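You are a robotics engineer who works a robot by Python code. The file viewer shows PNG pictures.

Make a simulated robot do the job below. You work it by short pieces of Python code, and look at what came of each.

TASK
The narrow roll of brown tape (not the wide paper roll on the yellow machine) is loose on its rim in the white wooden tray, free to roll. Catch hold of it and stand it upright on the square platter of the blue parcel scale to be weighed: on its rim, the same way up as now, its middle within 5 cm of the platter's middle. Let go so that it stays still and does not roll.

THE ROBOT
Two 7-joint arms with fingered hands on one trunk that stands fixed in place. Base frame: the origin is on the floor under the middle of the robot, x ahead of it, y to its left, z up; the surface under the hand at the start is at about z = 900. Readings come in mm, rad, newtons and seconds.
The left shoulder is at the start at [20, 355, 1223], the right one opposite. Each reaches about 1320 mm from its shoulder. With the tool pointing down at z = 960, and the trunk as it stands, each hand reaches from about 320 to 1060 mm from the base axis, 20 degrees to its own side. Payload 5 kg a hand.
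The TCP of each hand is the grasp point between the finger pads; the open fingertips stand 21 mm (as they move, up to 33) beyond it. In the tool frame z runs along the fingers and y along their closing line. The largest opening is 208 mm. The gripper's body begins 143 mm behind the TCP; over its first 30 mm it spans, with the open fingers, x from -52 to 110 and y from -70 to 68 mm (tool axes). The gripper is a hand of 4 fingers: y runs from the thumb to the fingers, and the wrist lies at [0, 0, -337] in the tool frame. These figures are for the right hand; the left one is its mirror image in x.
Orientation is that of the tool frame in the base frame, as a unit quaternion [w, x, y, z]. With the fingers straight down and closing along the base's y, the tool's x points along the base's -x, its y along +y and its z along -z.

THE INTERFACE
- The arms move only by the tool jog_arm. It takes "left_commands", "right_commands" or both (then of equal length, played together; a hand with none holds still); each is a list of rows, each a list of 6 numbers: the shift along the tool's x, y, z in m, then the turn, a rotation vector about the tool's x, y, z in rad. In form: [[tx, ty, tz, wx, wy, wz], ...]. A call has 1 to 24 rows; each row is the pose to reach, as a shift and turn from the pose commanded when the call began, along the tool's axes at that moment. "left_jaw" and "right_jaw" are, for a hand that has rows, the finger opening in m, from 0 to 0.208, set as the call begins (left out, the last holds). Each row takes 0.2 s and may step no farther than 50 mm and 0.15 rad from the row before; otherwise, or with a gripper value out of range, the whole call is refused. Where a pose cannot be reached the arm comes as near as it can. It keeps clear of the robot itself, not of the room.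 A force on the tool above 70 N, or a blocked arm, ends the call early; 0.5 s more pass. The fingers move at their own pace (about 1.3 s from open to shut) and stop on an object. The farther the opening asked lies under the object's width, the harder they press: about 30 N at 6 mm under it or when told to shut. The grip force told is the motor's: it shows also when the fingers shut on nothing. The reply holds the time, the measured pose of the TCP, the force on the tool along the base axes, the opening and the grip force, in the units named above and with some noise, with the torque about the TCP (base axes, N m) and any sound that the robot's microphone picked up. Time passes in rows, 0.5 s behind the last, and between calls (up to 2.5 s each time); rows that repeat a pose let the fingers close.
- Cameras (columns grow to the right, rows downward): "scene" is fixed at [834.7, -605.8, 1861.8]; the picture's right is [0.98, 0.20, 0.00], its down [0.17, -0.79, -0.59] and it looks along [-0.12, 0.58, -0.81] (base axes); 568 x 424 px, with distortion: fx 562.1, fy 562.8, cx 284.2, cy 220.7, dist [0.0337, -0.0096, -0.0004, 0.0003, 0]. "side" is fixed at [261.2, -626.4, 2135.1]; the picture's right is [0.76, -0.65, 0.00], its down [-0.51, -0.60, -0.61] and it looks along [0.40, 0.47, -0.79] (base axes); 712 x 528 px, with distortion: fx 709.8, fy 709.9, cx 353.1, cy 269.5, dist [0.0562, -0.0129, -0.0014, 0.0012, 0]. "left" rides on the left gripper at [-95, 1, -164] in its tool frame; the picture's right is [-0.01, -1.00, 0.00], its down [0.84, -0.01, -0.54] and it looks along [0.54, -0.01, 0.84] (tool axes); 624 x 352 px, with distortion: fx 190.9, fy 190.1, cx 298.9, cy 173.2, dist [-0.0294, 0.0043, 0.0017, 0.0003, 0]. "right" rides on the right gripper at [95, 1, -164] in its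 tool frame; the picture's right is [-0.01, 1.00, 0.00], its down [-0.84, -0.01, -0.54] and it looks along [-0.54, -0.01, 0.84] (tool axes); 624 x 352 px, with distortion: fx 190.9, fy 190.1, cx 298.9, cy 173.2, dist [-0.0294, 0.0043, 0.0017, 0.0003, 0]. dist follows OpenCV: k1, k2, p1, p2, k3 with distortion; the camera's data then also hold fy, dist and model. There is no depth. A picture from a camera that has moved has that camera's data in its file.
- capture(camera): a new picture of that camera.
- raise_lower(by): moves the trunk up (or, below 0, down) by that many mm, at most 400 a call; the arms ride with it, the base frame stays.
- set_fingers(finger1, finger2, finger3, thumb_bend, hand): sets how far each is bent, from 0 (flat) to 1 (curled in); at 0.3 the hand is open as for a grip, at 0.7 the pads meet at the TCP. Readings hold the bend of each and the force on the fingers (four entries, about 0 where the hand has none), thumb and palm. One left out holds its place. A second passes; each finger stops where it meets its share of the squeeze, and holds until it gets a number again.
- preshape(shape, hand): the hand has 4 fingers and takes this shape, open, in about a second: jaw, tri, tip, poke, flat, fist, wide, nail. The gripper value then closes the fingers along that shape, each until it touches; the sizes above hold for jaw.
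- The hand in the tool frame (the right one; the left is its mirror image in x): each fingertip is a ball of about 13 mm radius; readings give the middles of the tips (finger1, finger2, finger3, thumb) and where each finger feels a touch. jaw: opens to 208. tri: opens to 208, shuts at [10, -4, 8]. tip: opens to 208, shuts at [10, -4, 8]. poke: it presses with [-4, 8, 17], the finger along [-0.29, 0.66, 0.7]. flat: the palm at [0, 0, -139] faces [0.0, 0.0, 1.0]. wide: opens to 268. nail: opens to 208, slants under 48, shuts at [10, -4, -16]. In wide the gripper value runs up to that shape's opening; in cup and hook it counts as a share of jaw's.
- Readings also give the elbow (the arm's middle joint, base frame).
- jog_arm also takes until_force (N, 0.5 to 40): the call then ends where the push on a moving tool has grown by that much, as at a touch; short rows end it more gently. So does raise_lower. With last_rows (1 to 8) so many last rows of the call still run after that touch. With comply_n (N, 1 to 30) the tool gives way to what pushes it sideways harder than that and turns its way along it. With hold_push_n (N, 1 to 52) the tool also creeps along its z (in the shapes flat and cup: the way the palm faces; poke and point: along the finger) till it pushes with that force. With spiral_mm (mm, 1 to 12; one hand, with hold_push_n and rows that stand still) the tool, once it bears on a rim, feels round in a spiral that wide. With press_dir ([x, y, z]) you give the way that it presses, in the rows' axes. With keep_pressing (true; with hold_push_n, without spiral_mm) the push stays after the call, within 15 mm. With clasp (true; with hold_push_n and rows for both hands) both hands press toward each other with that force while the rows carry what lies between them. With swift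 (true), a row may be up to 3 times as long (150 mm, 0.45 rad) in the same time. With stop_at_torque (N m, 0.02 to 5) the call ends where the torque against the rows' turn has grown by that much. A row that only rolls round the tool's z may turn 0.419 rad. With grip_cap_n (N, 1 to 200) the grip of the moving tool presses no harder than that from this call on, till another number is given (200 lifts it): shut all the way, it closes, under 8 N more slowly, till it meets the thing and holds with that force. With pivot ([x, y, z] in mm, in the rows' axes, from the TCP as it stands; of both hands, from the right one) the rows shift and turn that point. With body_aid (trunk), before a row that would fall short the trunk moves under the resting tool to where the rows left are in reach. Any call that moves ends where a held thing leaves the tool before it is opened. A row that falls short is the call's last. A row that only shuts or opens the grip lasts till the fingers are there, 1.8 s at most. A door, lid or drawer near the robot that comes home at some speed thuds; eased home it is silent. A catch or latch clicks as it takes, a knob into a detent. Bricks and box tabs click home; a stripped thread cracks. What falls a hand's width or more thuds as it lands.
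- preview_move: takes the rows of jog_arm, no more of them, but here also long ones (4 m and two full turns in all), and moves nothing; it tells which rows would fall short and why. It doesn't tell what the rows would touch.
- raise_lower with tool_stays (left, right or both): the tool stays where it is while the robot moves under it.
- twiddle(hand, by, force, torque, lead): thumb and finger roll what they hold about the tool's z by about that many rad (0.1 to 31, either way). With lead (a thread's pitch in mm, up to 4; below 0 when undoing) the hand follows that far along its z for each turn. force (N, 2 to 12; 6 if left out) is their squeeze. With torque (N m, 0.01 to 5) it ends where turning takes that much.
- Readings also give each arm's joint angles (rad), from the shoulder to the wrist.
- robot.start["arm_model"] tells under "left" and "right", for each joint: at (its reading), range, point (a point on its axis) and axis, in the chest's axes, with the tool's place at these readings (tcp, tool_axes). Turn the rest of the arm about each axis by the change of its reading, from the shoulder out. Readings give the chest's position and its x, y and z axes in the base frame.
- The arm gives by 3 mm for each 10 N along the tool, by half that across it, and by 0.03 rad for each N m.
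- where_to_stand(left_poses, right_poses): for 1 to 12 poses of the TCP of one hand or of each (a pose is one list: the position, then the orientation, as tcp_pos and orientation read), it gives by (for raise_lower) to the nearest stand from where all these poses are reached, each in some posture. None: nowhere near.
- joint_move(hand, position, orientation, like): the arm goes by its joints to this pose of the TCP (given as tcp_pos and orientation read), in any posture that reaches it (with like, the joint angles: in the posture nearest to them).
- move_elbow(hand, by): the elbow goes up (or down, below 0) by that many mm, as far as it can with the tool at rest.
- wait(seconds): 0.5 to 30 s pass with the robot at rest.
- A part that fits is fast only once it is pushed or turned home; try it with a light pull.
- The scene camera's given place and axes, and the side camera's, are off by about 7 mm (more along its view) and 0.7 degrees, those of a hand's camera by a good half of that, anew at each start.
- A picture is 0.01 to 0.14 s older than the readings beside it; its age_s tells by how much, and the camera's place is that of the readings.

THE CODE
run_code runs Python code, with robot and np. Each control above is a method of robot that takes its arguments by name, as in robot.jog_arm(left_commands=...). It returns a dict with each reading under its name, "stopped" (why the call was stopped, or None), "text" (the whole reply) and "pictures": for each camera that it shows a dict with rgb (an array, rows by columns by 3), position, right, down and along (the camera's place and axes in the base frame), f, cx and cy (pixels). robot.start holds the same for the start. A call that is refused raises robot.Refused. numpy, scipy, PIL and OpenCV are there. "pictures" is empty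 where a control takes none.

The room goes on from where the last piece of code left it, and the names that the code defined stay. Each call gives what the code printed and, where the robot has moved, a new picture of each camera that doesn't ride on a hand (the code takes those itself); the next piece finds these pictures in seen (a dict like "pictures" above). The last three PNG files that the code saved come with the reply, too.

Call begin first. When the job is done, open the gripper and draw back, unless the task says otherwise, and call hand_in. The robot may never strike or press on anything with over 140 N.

Request:
begin()

```text
The code runs in /workdir/runs/start0.
clock: 0.0
left_tcp_pos: [524.3, 228.3, 1225.3]
left_orientation: [0.0, 0.031, 1.0, 0.0]
left_ft_force: [0.4, 0.2, 0.2]
left_torque: [0.01, 0.02, 0.04]
left_opening: 207.7
left_grip_force: 0.0
left_shape: jaw
left_bend: [0.3, 0.3, 0.3, 0.3]
left_finger forces: [0.0, 0.1, 0.0, 0.0, 0.1, 0.0]
left_fingertips: [[-28.8, 117.0, 8.4], [28.7, 117.2, 8.1], [28.8, -117.0, 8.0], [-28.5, -117.4, 8.0]]
left_joint angles: [2.779, 0.485, -2.365, 1.929, 2.525, -1.326, 2.381]
left_elbow: [208.6, 569.4, 1645.5]
right_tcp_pos: [487.0, -299.3, 1230.4]
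right_orientation: [0.0, 0.032, 0.999, 0.0]
right_ft_force: [-0.1, 0.1, 0.5]
right_torque: [0.02, 0.01, -0.01]
right_opening: 207.9
right_grip_force: 0.1
right_shape: jaw
right_bend: [0.3, 0.3, 0.3, 0.3]
right_finger forces: [0.1, 0.1, 0.1, 0.0, 0.0, 0.1]
right_fingertips: [[29.1, 116.7, 9.0], [-29.5, 116.4, 9.8], [-29.2, -115.8, 8.9], [29.5, -117.4, 8.0]]
right_joint angles: [-0.274, 2.51, 0.726, 2.026, -0.663, 1.384, 2.489]
right_elbow: [162.5, -636.2, 1623.8]
trunk travel left (down, up): [-601.0, 20.0]
chest position: [0.5, 0.7, 1223.8]
chest axes: [[1.0, 0.0, 0.0], [0.0, 1.0, 0.0], [0.0, 0.0, 1.0]]
at 0 s; pictures: scene, side
```

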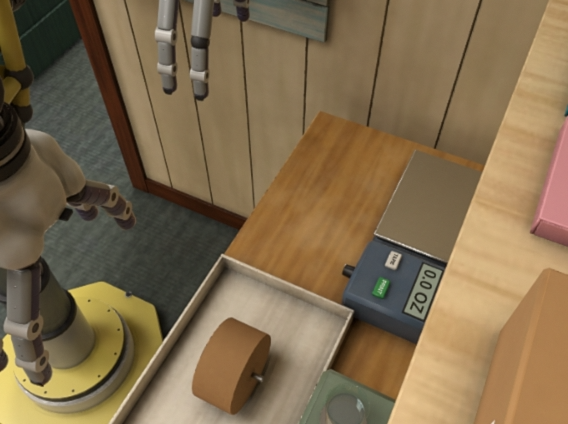

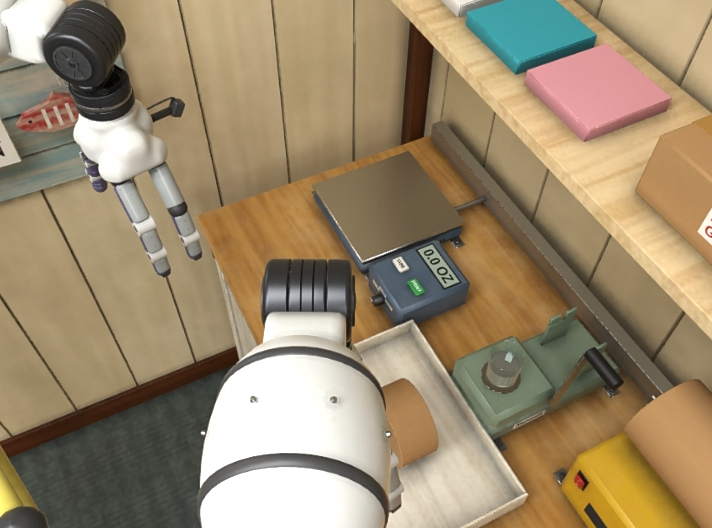

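```python
from PIL import Image
import cv2, json
print(robot.start.keys())
print(robot.start['arm_model'])
def save(p,name,s=1):
    im=Image.fromarray(p['rgb'])
    if s!=1: im=im.resize((int(im.width*s),int(im.height*s)),Image.LANCZOS)
    im.save(name)
r=robot.capture(camera='right'); l=robot.capture(camera='left')
print(r.keys())
for k,v in r['pictures']['right'].items():
    if k!='rgb': print(k,v)
save(r['pictures']['right'],'r.png',2); save(l['pictures']['left'],'l.png',2)
s=robot.capture(camera='scene'); save(s['pictures']['scene'],'s.png',2.5)
print(s['text'])
```

```text
dict_keys(['stopped', 'text', 'clock', 'left_tcp_pos', 'left_orientation', 'left_ft_force', 'left_torque', 'left_opening', 'left_grip_force', 'left_shape', 'left_bend', 'left_finger forces', 'left_fingertips', 'left_joint angles', 'left_elbow', 'right_tcp_pos', 'right_orientation', 'right_ft_force', 'right_torque', 'right_opening', 'right_grip_force', 'right_shape', 'right_bend', 'right_finger forces', 'right_fingertips', 'right_joint angles', 'right_elbow', 'trunk travel left (down, up)', 'chest position', 'chest axes', 'pictures', 'arm_model'])
{'left': {'at': [2.77787, 0.48468, -2.36544, 1.92929, 2.52636, -1.32628, 2.38098], 'range': [[-1.15192, 2.96706], [-0.40143, 2.56563], [-2.56563, 2.56563], [0.03491, 2.51327], [-2.86234, 2.86234], [-2.00713, 2.00713], [-3.00197, 3.00197]], 'point': [[20.0, 268.6, 0.0], [20.0, 355.3, 0.0], [68.2, 426.5, 126.4], [209.5, 569.7, 423.3], [324.5, 465.9, 416.3], [523.7, 227.9, 338.9], [523.7, 227.9, 283.9]], 'axis': [[0.0, -1.0, 0.0], [-0.9346, 0.0, 0.3557], [-0.3148, -0.466, -0.8269], [0.5364, 0.6314, -0.56], [-0.6229, 0.7439, 0.2421], [-0.7667, -0.642, 0.0], [0.0, 0.0, 1.0]], 'slides': [False, False, False, False, False, False, False], 'tcp': [523.7, 227.9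, 1.7], 'tool_axes': [[-0.998, 0.0635, 0.0], [0.0635, 0.998, 0.0], [0.0, 0.0, -1.0]]}, 'right': {'at': [-0.27367, 2.50996, 0.72553, 2.02563, -0.66323, 1.38457, 2.48866], 'range': [[-1.15192, 2.96706], [-0.40143, 2.56563], [-2.56563, 2.56563], [0.03491, 2.51327], [-2.86234, 2.86234], [-2.00713, 2.00713], [-3.00197, 3.00197]], 'point': [[20.0, -268.6, 0.0], [20.0, -355.3, 0.0], [53.4, -445.6, 118.8], [161.9, -636.3, 402.5], [280.0, -535.9, 403.5], [486.8, -299.0, 344.6], [486.8, -299.0, 289.6]], 'axis': [[0.0, -1.0, 0.0], [-0.9628, 0.0, 0.2704], [0.2182, -0.5905, 0.777], [-0.5193, 0.6038, 0.6047], [0.6464, 0.7404, -0.1843], [-0.7534, 0.6575, -0.0006], [0.0011, 0.0003, -1.0]], 'slides': [False, False, False, False, False, False, False], 'tcp': [487.1, -298.9, 7.4], 'tool_axes': [[-0.9979, 0.0646, -0.001], [0.0646, 0.9979, 0.0004], [0.0011, 0.0003, -1.0]]}}
dict_keys(['stopped', 'text', 'taken', 'pictures'])
position [ 392.1 -292.3 1395.5]
right [0.0804 0.9968 0.0013]
down [ 0.8393 -0.0684  0.5394]
along [ 0.5378 -0.0423 -0.8421]
f 190.9
cx 298.9
cy 173.2
fy 190.1
dist [-0.0294  0.0043  0.0017  0.0003  0.    ]
model radial
age_s 0.048
taken
at 0 s; pictures: r.png, l.png, s.png
```

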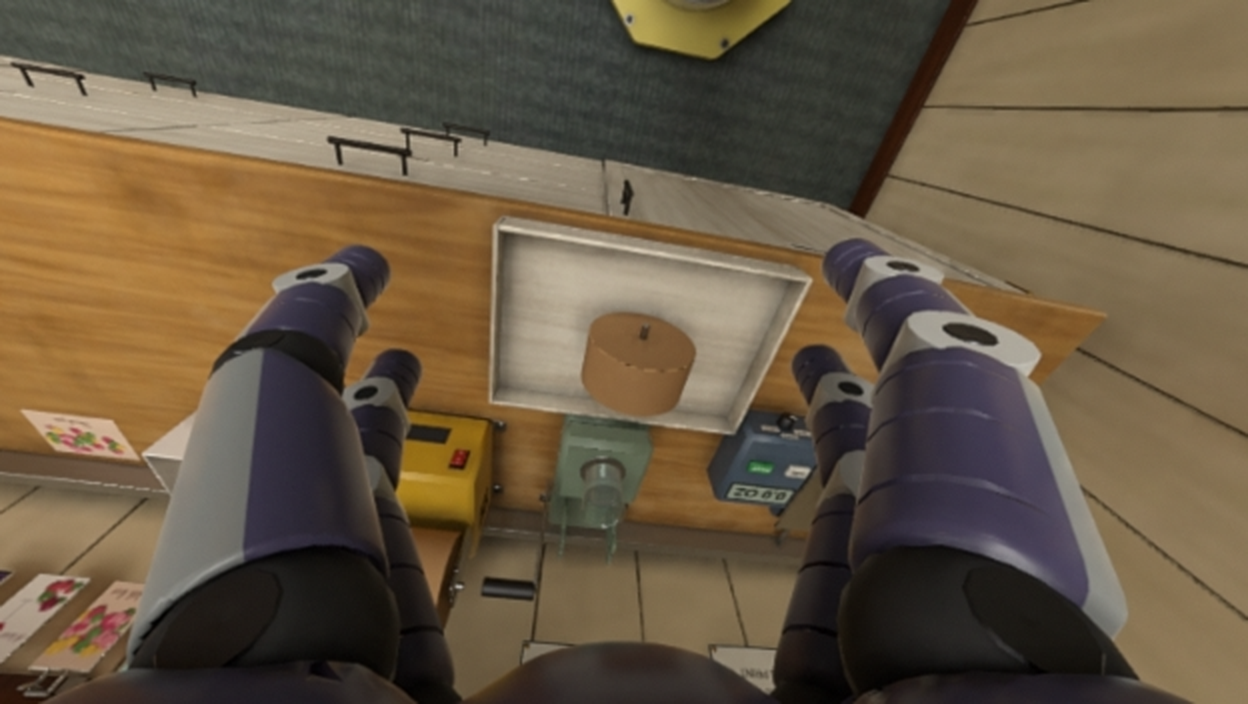

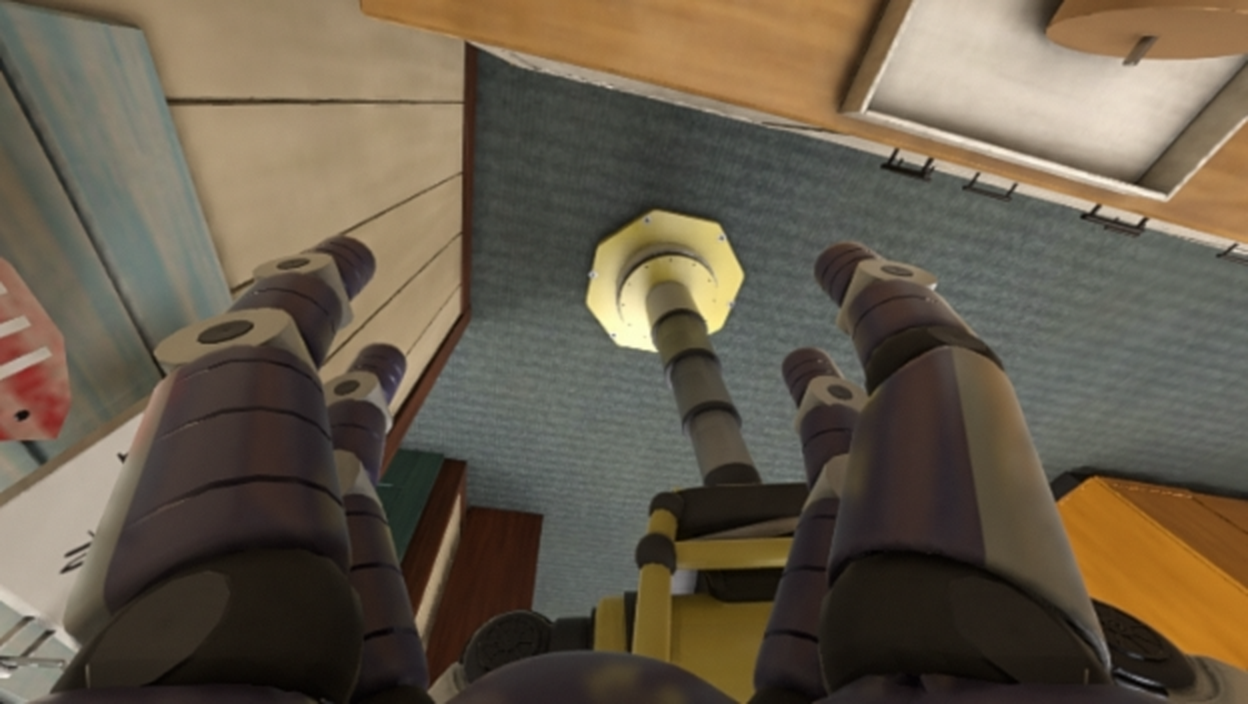

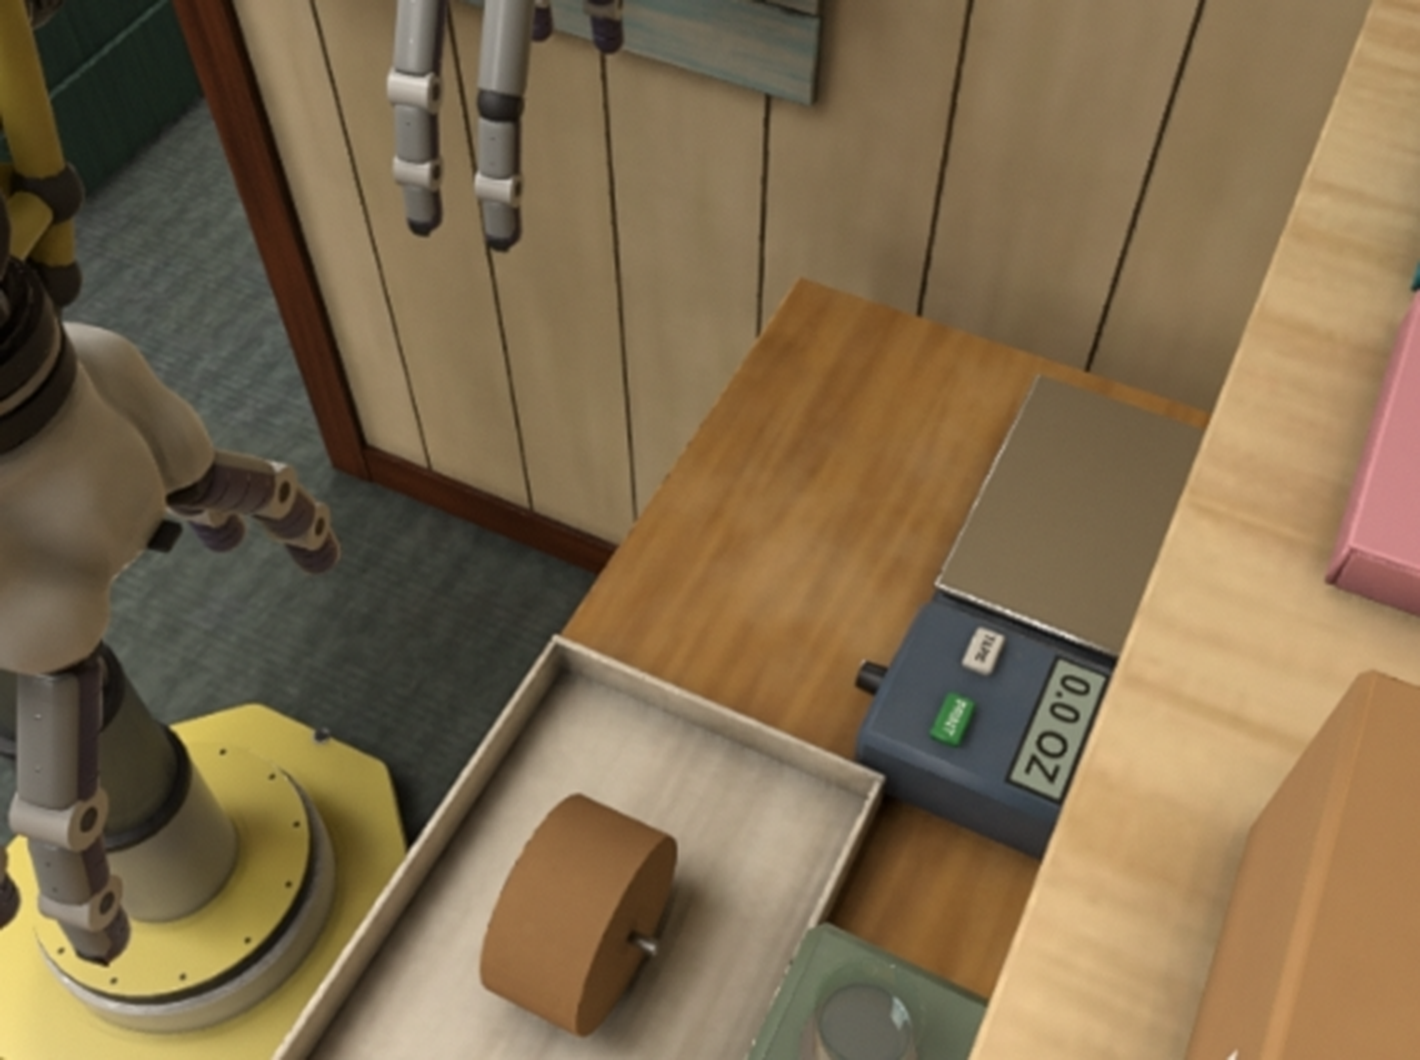

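```python
from scipy.spatial.transform import Rotation as Rot
def K(p): return np.array([[p['f'],0,p['cx']],[0,p.get('fy',p['f']),p['cy']],[0,0,1.]])
def Rc(p):
    M=np.array([p['right'],p['down'],p['along']],float)
    u,_,vt=np.linalg.svd(M); return u@vt
def ray(p,uv):
    n=cv2.undistortPoints(np.array([[uv]],float),K(p),np.array(p['dist'],float))[0,0]
    d=Rc(p).T@np.array([n[0],n[1],1]); return np.array(p['position'],float),d/np.linalg.norm(d)
def onz(p,uv,z):
    o,d=ray(p,uv); return o+d*(z-o[2])/d[2]
def proj(p,X):
    X=np.atleast_2d(np.array(X,float))
    c=(X-np.array(p['position']))@Rc(p).T
    uv,_=cv2.projectPoints(c,np.zeros(3),np.zeros(3),K(p),np.array(p['dist'],float)); return uv[:,0]
def tri(*obs):
    A=np.zeros((3,3));b=np.zeros(3);rs=[]
    for p,uv in obs:
        o,d=ray(p,uv);M=np.eye(3)-np.outer(d,d);A+=M;b+=M@o;rs.append((o,M))
    X=np.linalg.solve(A,b); return X,[round(float(np.linalg.norm(M@(X-o))),1) for o,M in rs]
def cap(c): return robot.capture(camera=c)['pictures'][c]
def crop(p,box,s,name):
    im=Image.fromarray(p['rgb']).crop(box); im.resize((int(im.width*s),int(im.height*s)),Image.BICUBIC).save(name)
P0={c:cap(c) for c in ['scene','side','left','right']}
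w=robot.wait(seconds=2)
P1={c:cap(c) for c in ['scene','side','left','right']}
d=np.abs(P0['scene']['rgb'].astype(int)-P1['scene']['rgb']).max(2)
print(d[300:,180:290].max(), (d[300:,180:290]>30).sum())
for c in P1: print(c,{k:v for k,v in P1[c].items() if k!='rgb'})
save(P1['side'],'side.png',2)
crop(P1['right'],(230,90,430,270),6,'r.png')
crop(P1['scene'],(100,230,400,424),4,'s.png')
```

```text
4 0
scene {'position': array([ 834.7, -605.8, 1861.8]), 'right': array([0.9788, 0.2049, 0.    ]), 'down': array([ 0.165 , -0.788 , -0.5932]), 'along': array([-0.1215,  0.5806, -0.8051]), 'f': 562.1, 'cx': 284.2, 'cy': 220.7, 'fy': 562.8, 'dist': array([ 0.0337, -0.0096, -0.0004,  0.0003,  0.    ]), 'model': 'radial', 'age_s': 0.04}
side {'position': array([ 261.2, -626.4, 2135.1]), 'right': array([ 0.7621, -0.6475,  0.    ]), 'down': array([-0.5119, -0.6024, -0.6124]), 'along': array([ 0.3966,  0.4667, -0.7905]), 'f': 709.8, 'cx': 353.1, 'cy': 269.5, 'fy': 709.9, 'dist': array([ 0.0562, -0.0129, -0.0014,  0.0012,  0.    ]), 'model': 'radial', 'age_s': 0.041}
left {'position': array([ 617.8,  223. , 1390.2]), 'right': array([-4.970e-02, -9.988e-01,  6.000e-04]), 'down': array([-0.8406,  0.0422,  0.5401]), 'along': array([-0.5394,  0.0263, -0.8417]), 'f': 190.9, 'cx': 298.9, 'cy': 173.2, 'fy': 190.1, 'dist': array([-0.0294,  0.0043,  0.0017,  0.0003,  0.    ]), 'model': 'radial', 'age_s': 0.034}
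right {'position': array([ 392.1, -292.3, 1395.4]), 'right': array([0.0804, 0.9968, 0.0013]), 'down': array([ 0.8393, -0.0684,  0.5394]), 'along': array([ 0.5378, -0.0423, -0.8421]), 'f': 190.9, 'cx': 298.9, 'cy': 173.2, 'fy': 190.1, 'dist': array([-0.0294,  0.0043,  0.0017,  0.0003,  0.    ]), 'model': 'radial', 'age_s': 0.039}
at 2 s; pictures: scene, side, side.png, r.png, s.png
```

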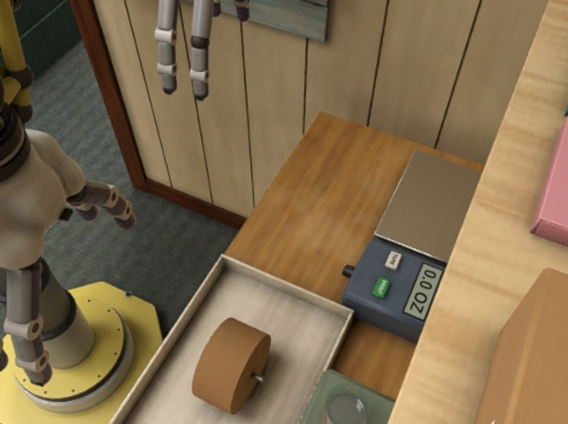

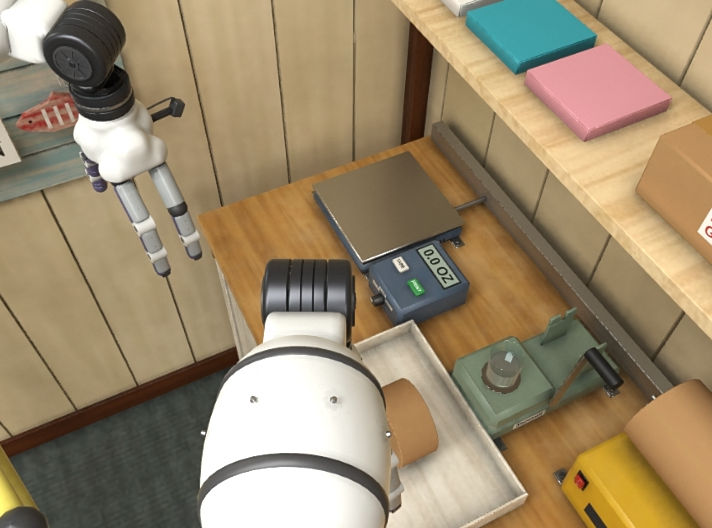

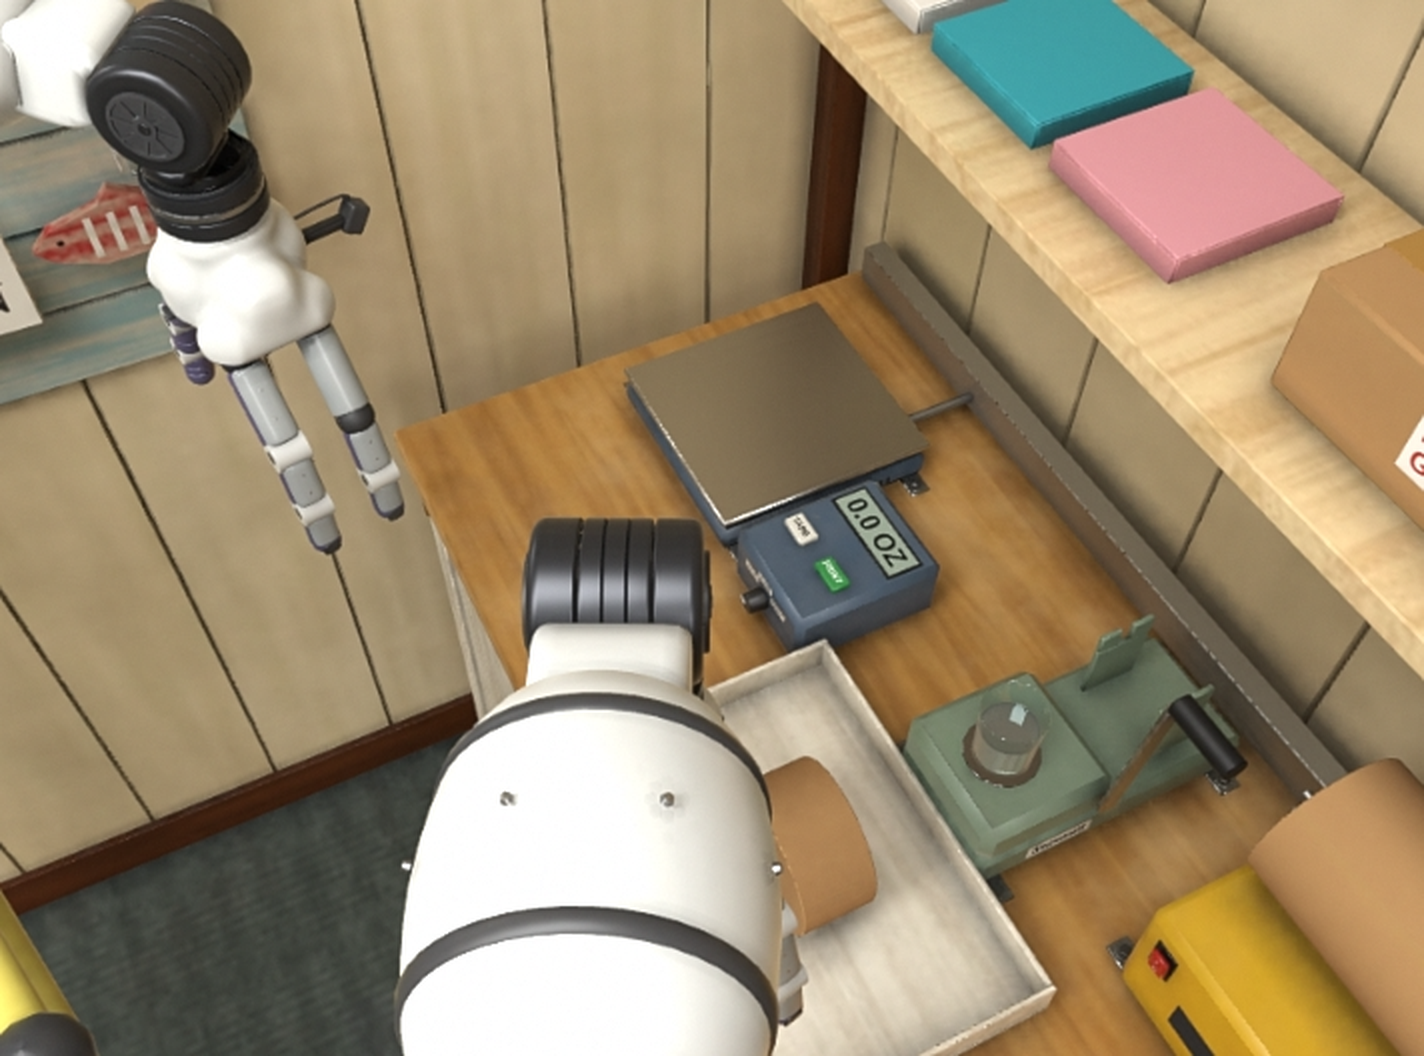

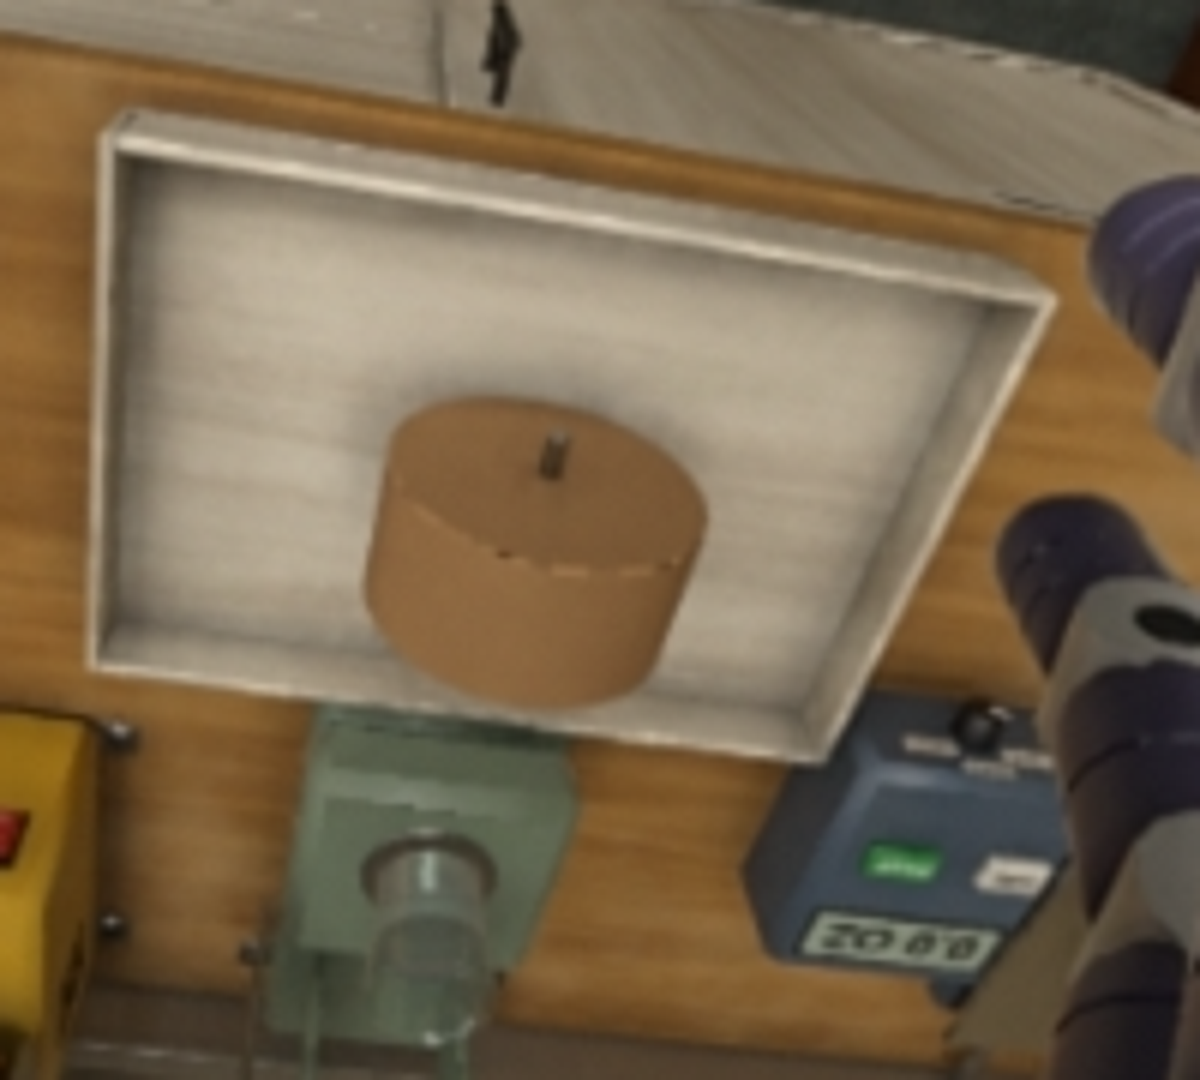

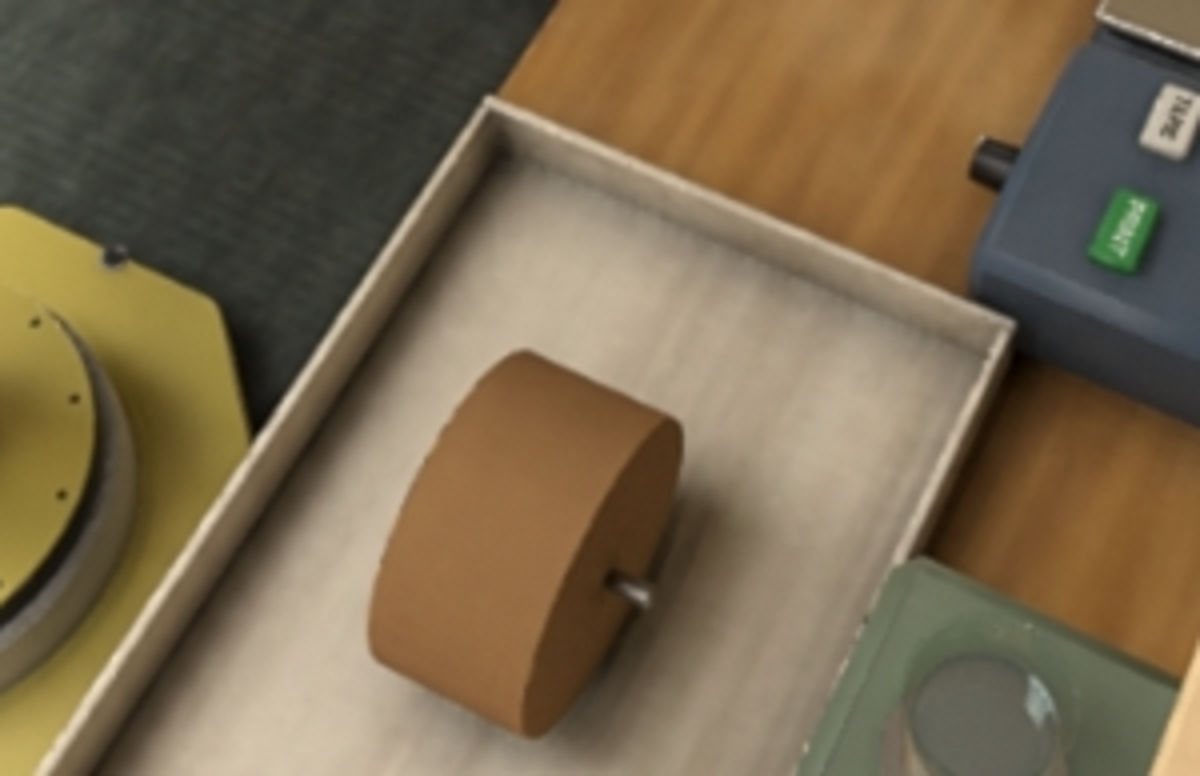

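```python
def U(x,y,s,o=(0,0)): return ((x+.5)/s-.5+o[0],(y+.5)/s-.5+o[1])
sc,sd,L,R=P1['scene'],P1['side'],P1['left'],P1['right']
np.set_printoptions(precision=1,suppress=True)
so=(100,230);ro=(230,90)
print('tray NL',tri((sc,U(490,98,4,so)),(R,U(1055,298,6,ro)),(L,U(841,112,2))))
print('tray FL',tri((sc,U(1015,324,4,so)),(R,U(825,763,6,ro)),(sd,U(825,641,2))))
print('tray FR',tri((R,U(90,667,6,ro)),(sd,U(1055,990,2))))
print('tray NR',tri((R,U(105,135,6,ro)),(L,U(1168,201,2))))
print('plat NL',tri((sc,U(1036,377,2.5)),(sd,U(626,372,2))))
print('plat NR',tri((sc,U(938,583,2.5)),(sd,U(727,522,2))))
print('table corner',tri((sc,U(801,279,2.5)),(sd,U(396,433,2)),(R,U(1106,315,2)),(L,U(363,13,2))))
print('pin near tip',tri((R,U(559,438,6,ro)),(L,U(1130,63,2))))
print('pin near base',tri((R,U(550,474,6,ro)),(L,U(1150,39,2))))
print('pink corner',tri((sc,U(1328,580,2.5)),(sd,U(1052,165,2))))
print('print btn',tri((sc,U(953,718,2.5)),(sd,U(832,573,2)),(R,U(902,862,6,ro))))
for z in (940,950,960):
    print(z,[onz(sd,U(*q,2),z) for q in [(626,372),(818,303),(927,445),(727,522)]])
```

```text
tray NL (array([599.1, -33.5, 931.5]), [9.9, 6.0, 5.3])
tray FL (array([ 861.1, -108.9,  950. ]), [9.3, 2.4, 7.0])
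tray FR (array([ 762.8, -485. ,  955. ]), [3.5, 3.5])
tray NR (array([ 501.6, -421.9,  948.9]), [2.5, 2.5])
plat NL (array([942.7, 317.9, 942.1]), [8.0, 8.0])
plat NR (array([880.9,  65.5, 954.5]), [8.0, 8.0])
table corner (array([708.7, 451.6, 898.6]), [10.5, 5.6, 4.1, 4.2])
pin near tip (array([ 633.2, -251.8,  979.3]), [2.0, 2.0])
pin near base (array([ 649.9, -255.9,  980.5]), [1.9, 1.9])
pink corner (array([1019.1, -174.8, 1423.2]), [62.1, 62.1])
print btn (array([902.2, -72.1, 987. ]), [9.0, 8.7, 0.6])
940 [array([949.3, 329.3, 940. ]), array([1200.1,  269.2,  940. ]), array([1135.4,   21.4,  940. ]), array([892.8,  83.2, 940. ])]
950 [array([943.5, 321.3, 950. ]), array([1192.3,  261.7,  950. ]), array([1128.1,   15.9,  950. ]), array([887.5,  77.2, 950. ])]
960 [array([937.7, 313.3, 960. ]), array([1184.4,  254.2,  960. ]), array([1120.8,   10.5,  960. ]), array([882.2,  71.3, 960. ])]
at 2 s; pictures: none, as the robot has not moved
```

```python
print('pink corner low',tri((sc,U(1328,580,2.5)),(sd,U(1172,281,2))))
print('pink corner top',tri((sc,U(1352,547,2.5)),(sd,U(1170,256,2))))
print('box top',tri((sc,U(1366,674,2.5)),(sd,U(1322,270,2))))
for z in (1350,1400,1450,1500,1550):
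    print(z,'scene',onz(sc,U(1370,0,2.5),z),onz(sc,U(985,1060,2.5),z),'side low',onz(sd,U(785,0,2),z),onz(sd,U(1424,675,2),z))
crop(sd,(380,0,712,350),3.5,'side.png')
```

```text
pink corner low (array([ 993.5, -267.7, 1451.8]), [7.6, 7.6])
pink corner top (array([ 999.3, -257.9, 1462.5]), [9.2, 9.2])
box top (array([ 966.6, -371.1, 1545.3]), [8.5, 8.5])
1350 scene [1073.2  267.8 1350. ] [ 898.7 -436.1 1350. ] side low [1145.5  296.3 1350. ] [ 934.5 -545.4 1350. ]
1400 scene [1049.9  182.4 1400. ] [ 892.5 -452.7 1400. ] side low [1089.1  237.5 1400. ] [ 891.6 -550.6 1400. ]
1450 scene [1026.6   97.1 1450. ] [ 886.2 -469.3 1450. ] side low [1032.8  178.8 1450. ] [ 848.7 -555.7 1450. ]
1500 scene [1003.3   11.8 1500. ] [ 880.  -485.9 1500. ] side low [ 976.5  120.  1500. ] [ 805.9 -560.9 1500. ]
1550 scene [ 980.   -73.6 1550. ] [ 873.7 -502.4 1550. ] side low [ 920.2   61.2 1550. ] [ 763. -566. 1550.]
at 2 s; pictures: side.png
```

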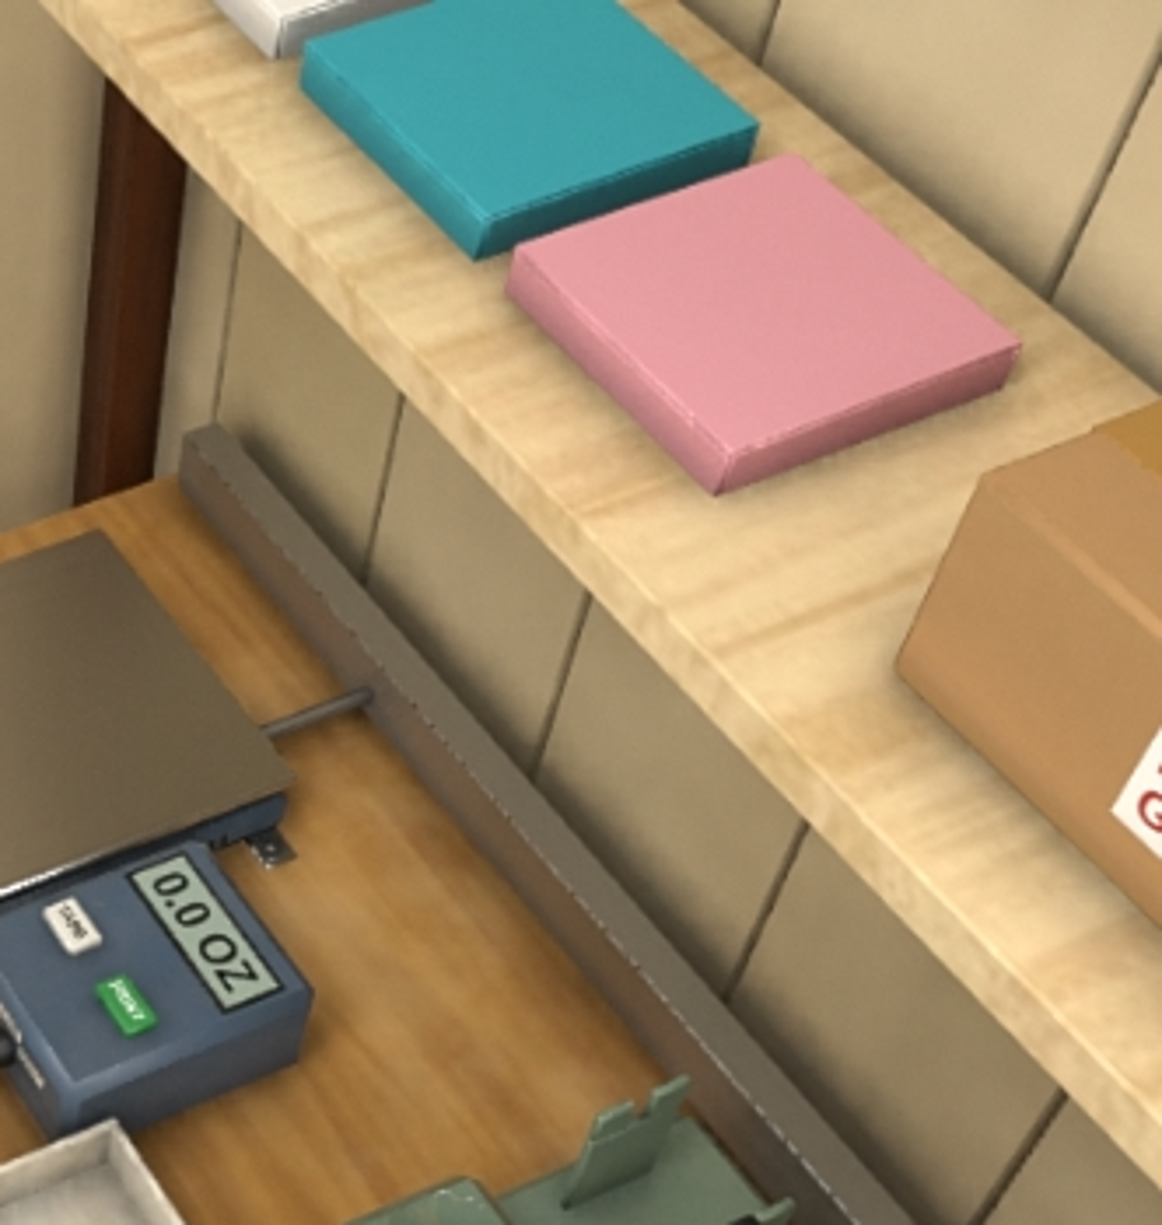

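```python
a=np.radians(-13.8); uu=np.array([np.cos(a),np.sin(a),0]); vv=np.array([-np.sin(a),np.cos(a),0]); zz=np.array([0,0,1.])
B=np.array([uu,vv,zz])
for q in [(478,60),(472,310),(400,450)]: X=onz(L,U(*q,2),0); print('L',X,B@X)
for q in [(335,468),(590,570)]: X=onz(sc,U(*q,2.5),0); print('sc',X,B@X)
for q in [(10,915),(470,727)]: X=onz(sd,U(*q,2),0); print('sd',X,B@X)
print('fish board corner',tri((sc,U(812,103,2.5)),(L,U(140,28,2))))
def q2R(q): return Rot.from_quat([q[1],q[2],q[3],q[0]]).as_matrix()
def R2q(M): q=Rot.from_matrix(M).as_quat(); return [float(q[3]),float(q[0]),float(q[1]),float(q[2])]
R0=np.diag([-1.,1,-1])
def ori(yaw,tilt): return Rot.from_euler('z',yaw,degrees=True).as_matrix()@Rot.from_euler('y',-tilt,degrees=True).as_matrix()@R0
print(ori(0,35))
st=w
def rows_to(hand,pos,M,step=30,astep=0.1,frm=None,n=None):
    p0,M0=frm if frm is not None else (np.array(st[hand+'_tcp_pos']),q2R(st[hand+'_orientation']))
    t=M0.T@(np.array(pos)-p0); wv=Rot.from_matrix(M0.T@M).as_rotvec()
    if n is None: n=max(1,int(np.ceil(max(np.linalg.norm(t)/step,np.linalg.norm(wv)/astep))))
    return [list(map(float,np.r_[t/1000*k/n,wv*k/n])) for k in range(1,n+1)]
for name,pos,M in [('look',[800,200,1200],ori(-13.8,45)),('place',[1038,169,1030],ori(-13.8,35)),('pre',[687,-265,1150],ori(-103.8,35)),('pick',[687,-265,985],ori(-103.8,35))]:
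    print(name,robot.preview_move(left_commands=rows_to('left',pos,M,n=12))['text'])
```

```text
L [756.7 571.4   0. ] [598.5 735.4   0. ]
L [-67.2 773.1   0. ] [-249.7  734.7    0. ]
L [-869.3 1346.9    0. ] [-1165.4  1100.7     0. ]
sc [-115.8  780.6    0. ] [-298.6  730.4    0. ]
sc [367.4 661.7   0. ] [199.  730.2   0. ]
sd [ 22.5 772.9   0. ] [-162.6  756.     0. ]
sd [756.6 586.7   0. ] [594.8 750.3   0. ]
fish board corner (array([ 692.4,  584.5, 1001. ]), [6.4, 6.4])
[[-0.8  0.   0.6]
 [ 0.   1.   0. ]
 [-0.6  0.  -0.8]]
look every row is in reach
left fingertips at the last pose, as now bent (base frame): [[853.0, 306.0, 1215.0], [813.0, 316.0, 1174.0], [757.0, 89.0, 1174.0], [797.0, 79.0, 1215.0]]
place every row is in reach
left fingertips at the last pose, as now bent (base frame): [[1093.0, 275.0, 1040.0], [1047.0, 286.0, 1007.0], [991.0, 59.0, 1007.0], [1037.0, 47.0, 1040.0]]
pre every row is in reach
left fingertips at the last pose, as now bent (base frame): [[792.0, -321.0, 1160.0], [804.0, -275.0, 1127.0], [576.0, -219.0, 1127.0], [565.0, -265.0, 1160.0]]
pick every row is in reach
left fingertips at the last pose, as now bent (base frame): [[792.0, -321.0, 995.0], [804.0, -275.0, 962.0], [576.0, -219.0, 962.0], [565.0, -265.0, 995.0]]
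at 2 s; pictures: scene, side
```

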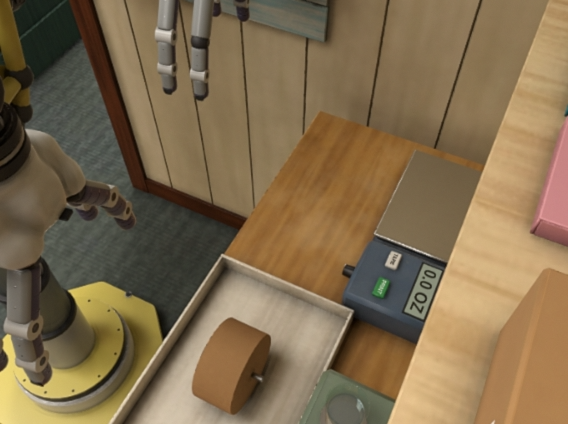

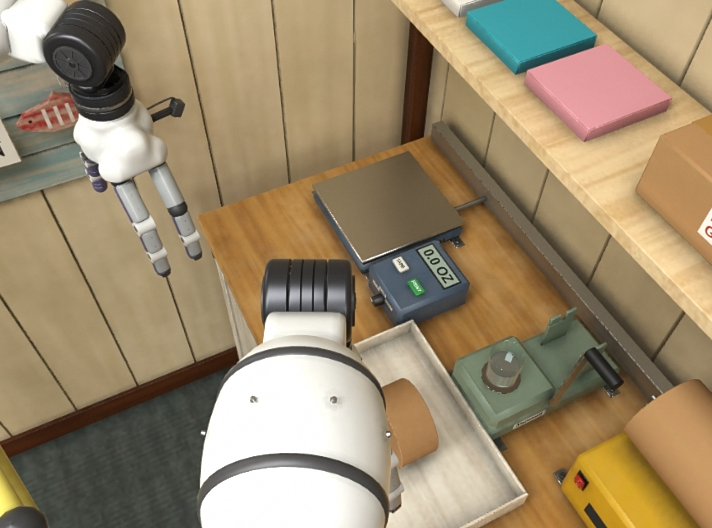

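```python
def show(r,hand):
    M=q2R(r[hand+'_orientation'])
    print(hand,'t',r['clock'],'stop',r['stopped'],'tcp',np.array(r[hand+'_tcp_pos']),'uvz',B@np.array(r[hand+'_tcp_pos']),'F',r[hand+'_ft_force'],'T',r[hand+'_torque'],'open',r[hand+'_opening'],'grip',r[hand+'_grip_force'],'elbow uvz',B@np.array(r[hand+'_elbow']),'q',r[hand+'_joint angles'])
def goto(hand,pos,M,step=25,astep=0.08,jaw=None,smooth=True,**kw):
    global st
    p0,M0=np.array(st[hand+'_tcp_pos']),q2R(st[hand+'_orientation'])
    t=M0.T@(np.array(pos)-p0); wv=Rot.from_matrix(M0.T@M).as_rotvec()
    n=max(2,int(np.ceil(max(np.linalg.norm(t)/step,np.linalg.norm(wv)/astep)*(1.5 if smooth else 1))))
    n=min(n,24)
    s=np.arange(1,n+1)/n
    if smooth: s=3*s**2-2*s**3
    rows=[list(map(float,np.r_[t/1000*k,wv*k])) for k in s]
    args={hand+'_commands':rows}
    if jaw is not None: args[hand+'_jaw']=jaw
    st=robot.jog_arm(**args,**kw); show(st,hand); return st
views=[]
goto('left',[620,200,1215],ori(-8,15))
```

```text
left t 3.4 stop stopped in row 5 (left hand): the arm was blocked (forearm on something outside); the commanded pose is now the measured one tcp [ 564.7  214.9 1221.6] uvz [ 497.1  343.4 1221.6] F [0.1, -0.3, -0.4] T [0.03, 0.04, -0.01] open 207.8 grip 0.0 elbow uvz [ 101.2  632.6 1611.2] q [2.658, 0.539, -2.218, 1.915, 2.344, -1.332, 2.473]
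at 3 s; pictures: scene, side
```

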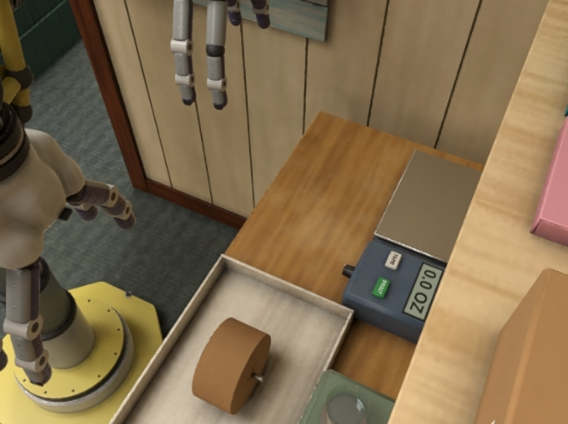

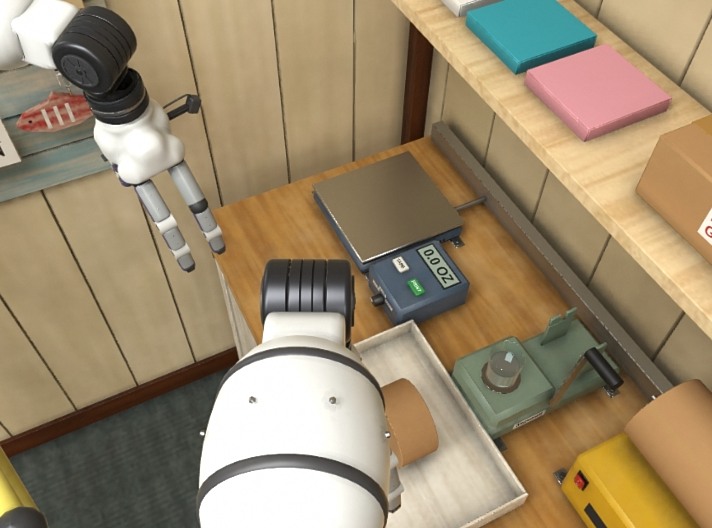

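```python
print(st['text'])
def circle(hand,pos=None,M=None,chestz=None):
    S=np.array([20,355.3 if hand=='left' else -355.3,st['chest position'][2] if chestz is None else chestz])
    pos=np.array(st[hand+'_tcp_pos']) if pos is None else np.array(pos); M=q2R(st[hand+'_orientation']) if M is None else M
    W=pos-337*M[:,2]
    l1=np.linalg.norm(np.array([209.5,569.7-355.3,423.3])); l2=np.linalg.norm(np.array([523.7-209.5,227.9-569.7,338.9-423.3]))
    d=np.linalg.norm(W-S); e=(W-S)/d; x=(l1**2-l2**2+d*d)/(2*d); r=np.sqrt(max(0,l1**2-x*x))
    up=zz-e*(e@zz); up/=np.linalg.norm(up); lf=np.cross(up,e)
    return S+e*x,r,up,lf,d
C,r_,up,lf,d=circle('left')
E=np.array(st['left_elbow']); print(r_,d,np.degrees(np.arctan2((E-C)@lf,(E-C)@up)))
for ang in range(-20,200,15): print(ang,B@(C+r_*(np.cos(np.radians(ang))*up+np.sin(np.radians(ang))*lf)))
```

```text
clock: 3.4
left_tcp_pos: [564.7, 214.9, 1221.6]
left_orientation: [0.051, 0.047, 0.998, 0.0]
left_ft_force: [0.1, -0.3, -0.4]
left_torque: [0.03, 0.04, -0.01]
left_opening: 207.8
left_grip_force: 0.0
left_shape: jaw
left_bend: [0.3, 0.3, 0.3, 0.3]
left_finger forces: [0.1, 0.0, 0.0, 0.0, 0.0, 0.0]
left_fingertips: [[-28.8, 117.0, 8.4], [28.7, 117.2, 8.1], [28.8, -117.0, 8.0], [-28.5, -117.4, 8.0]]
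left_joint angles: [2.658, 0.539, -2.218, 1.915, 2.344, -1.332, 2.473]
left_elbow: [249.2, 590.2, 1611.2]
right_tcp_pos: [486.6, -299.3, 1230.7]
right_orientation: [0.0, 0.032, 0.999, 0.0]
right_ft_force: [-0.3, -0.9, 0.6]
right_torque: [0.01, 0.0, 0.01]
right_opening: 207.9
right_grip_force: 0.1
right_shape: jaw
right_bend: [0.3, 0.3, 0.3, 0.3]
right_finger forces: [0.0, 0.0, 0.0, 0.0, 0.0, 0.0]
right_fingertips: [[29.1, 116.7, 9.0], [-29.5, 116.4, 9.8], [-29.2, -115.8, 8.9], [29.5, -117.4, 8.0]]
right_joint angles: [-0.272, 2.51, 0.726, 2.025, -0.663, 1.386, 2.489]
right_elbow: [159.6, -636.0, 1625.3]
left joints allow a turn about the tool's z of: [5.76, -0.698]
the left forearm leant on something, up to 29 N
trunk travel left (down, up): [-601.0, 20.0]
chest position: [0.0, 0.7, 1223.3]
chest axes: [[1.0, 0.0004, 0.0005], [-0.0004, 1.0, 0.0], [-0.0005, 0.0, 1.0]]
stops so far: 1
stopped in row 5 (left hand): the arm was blocked (forearm on something outside); the commanded pose is now the measured one
383.0405065832206 625.3377206977914 49.72474815085973
-20 [  35.3  216.3 1714.3]
-5 [  26.1  314.2 1732.6]
10 [  30.9  414.  1728.9]
25 [  49.3  508.9 1703.5]
40 [  80.   592.5 1658. ]
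55 [ 121.   659.1 1595.7]
70 [ 169.4  704.1 1520.7]
85 [ 222.   724.4 1438.1]
100 [ 275.2  718.8 1353.6]
115 [ 325.3  687.4 1272.9]
130 [ 368.9  632.6 1201.6]
145 [ 403.1  558.  1144.4]
160 [ 425.6  468.8 1105.4]
175 [ 434.7  370.9 1087.1]
190 [ 429.9  271.1 1090.8]
at 3 s; pictures: none, as the robot has not moved
```

```python
st=robot.move_elbow(hand='left',by=70); show(st,'left'); print(st['text'][-400:])
```

```text
left t 4.7 stop None tcp [ 566.7  214.8 1220.2] uvz [ 499.1  343.8 1220.2] F [0.0, 0.8, -1.2] T [-0.08, 0.02, 0.0] open 207.8 grip 0.2 elbow uvz [  58.   543.8 1677.2] q [2.85, 0.365, -2.498, 1.915, 2.58, -1.164, 2.257]
[-29.5, 116.4, 9.8], [-29.2, -115.8, 8.9], [29.5, -117.4, 8.0]]
right_joint angles: [-0.274, 2.51, 0.726, 2.026, -0.663, 1.384, 2.489]
right_elbow: [162.1, -637.6, 1628.5]
the left forearm leant on something, up to 11 N
trunk travel left (down, up): [-601.0, 20.0]
chest position: [0.8, 1.1, 1223.5]
chest axes: [[1.0, 0.0001, -0.0003], [-0.0001, 1.0, -0.0003], [0.0003, 0.0003, 1.0]]
stops so far: 1
at 5 s; pictures: scene, side
```

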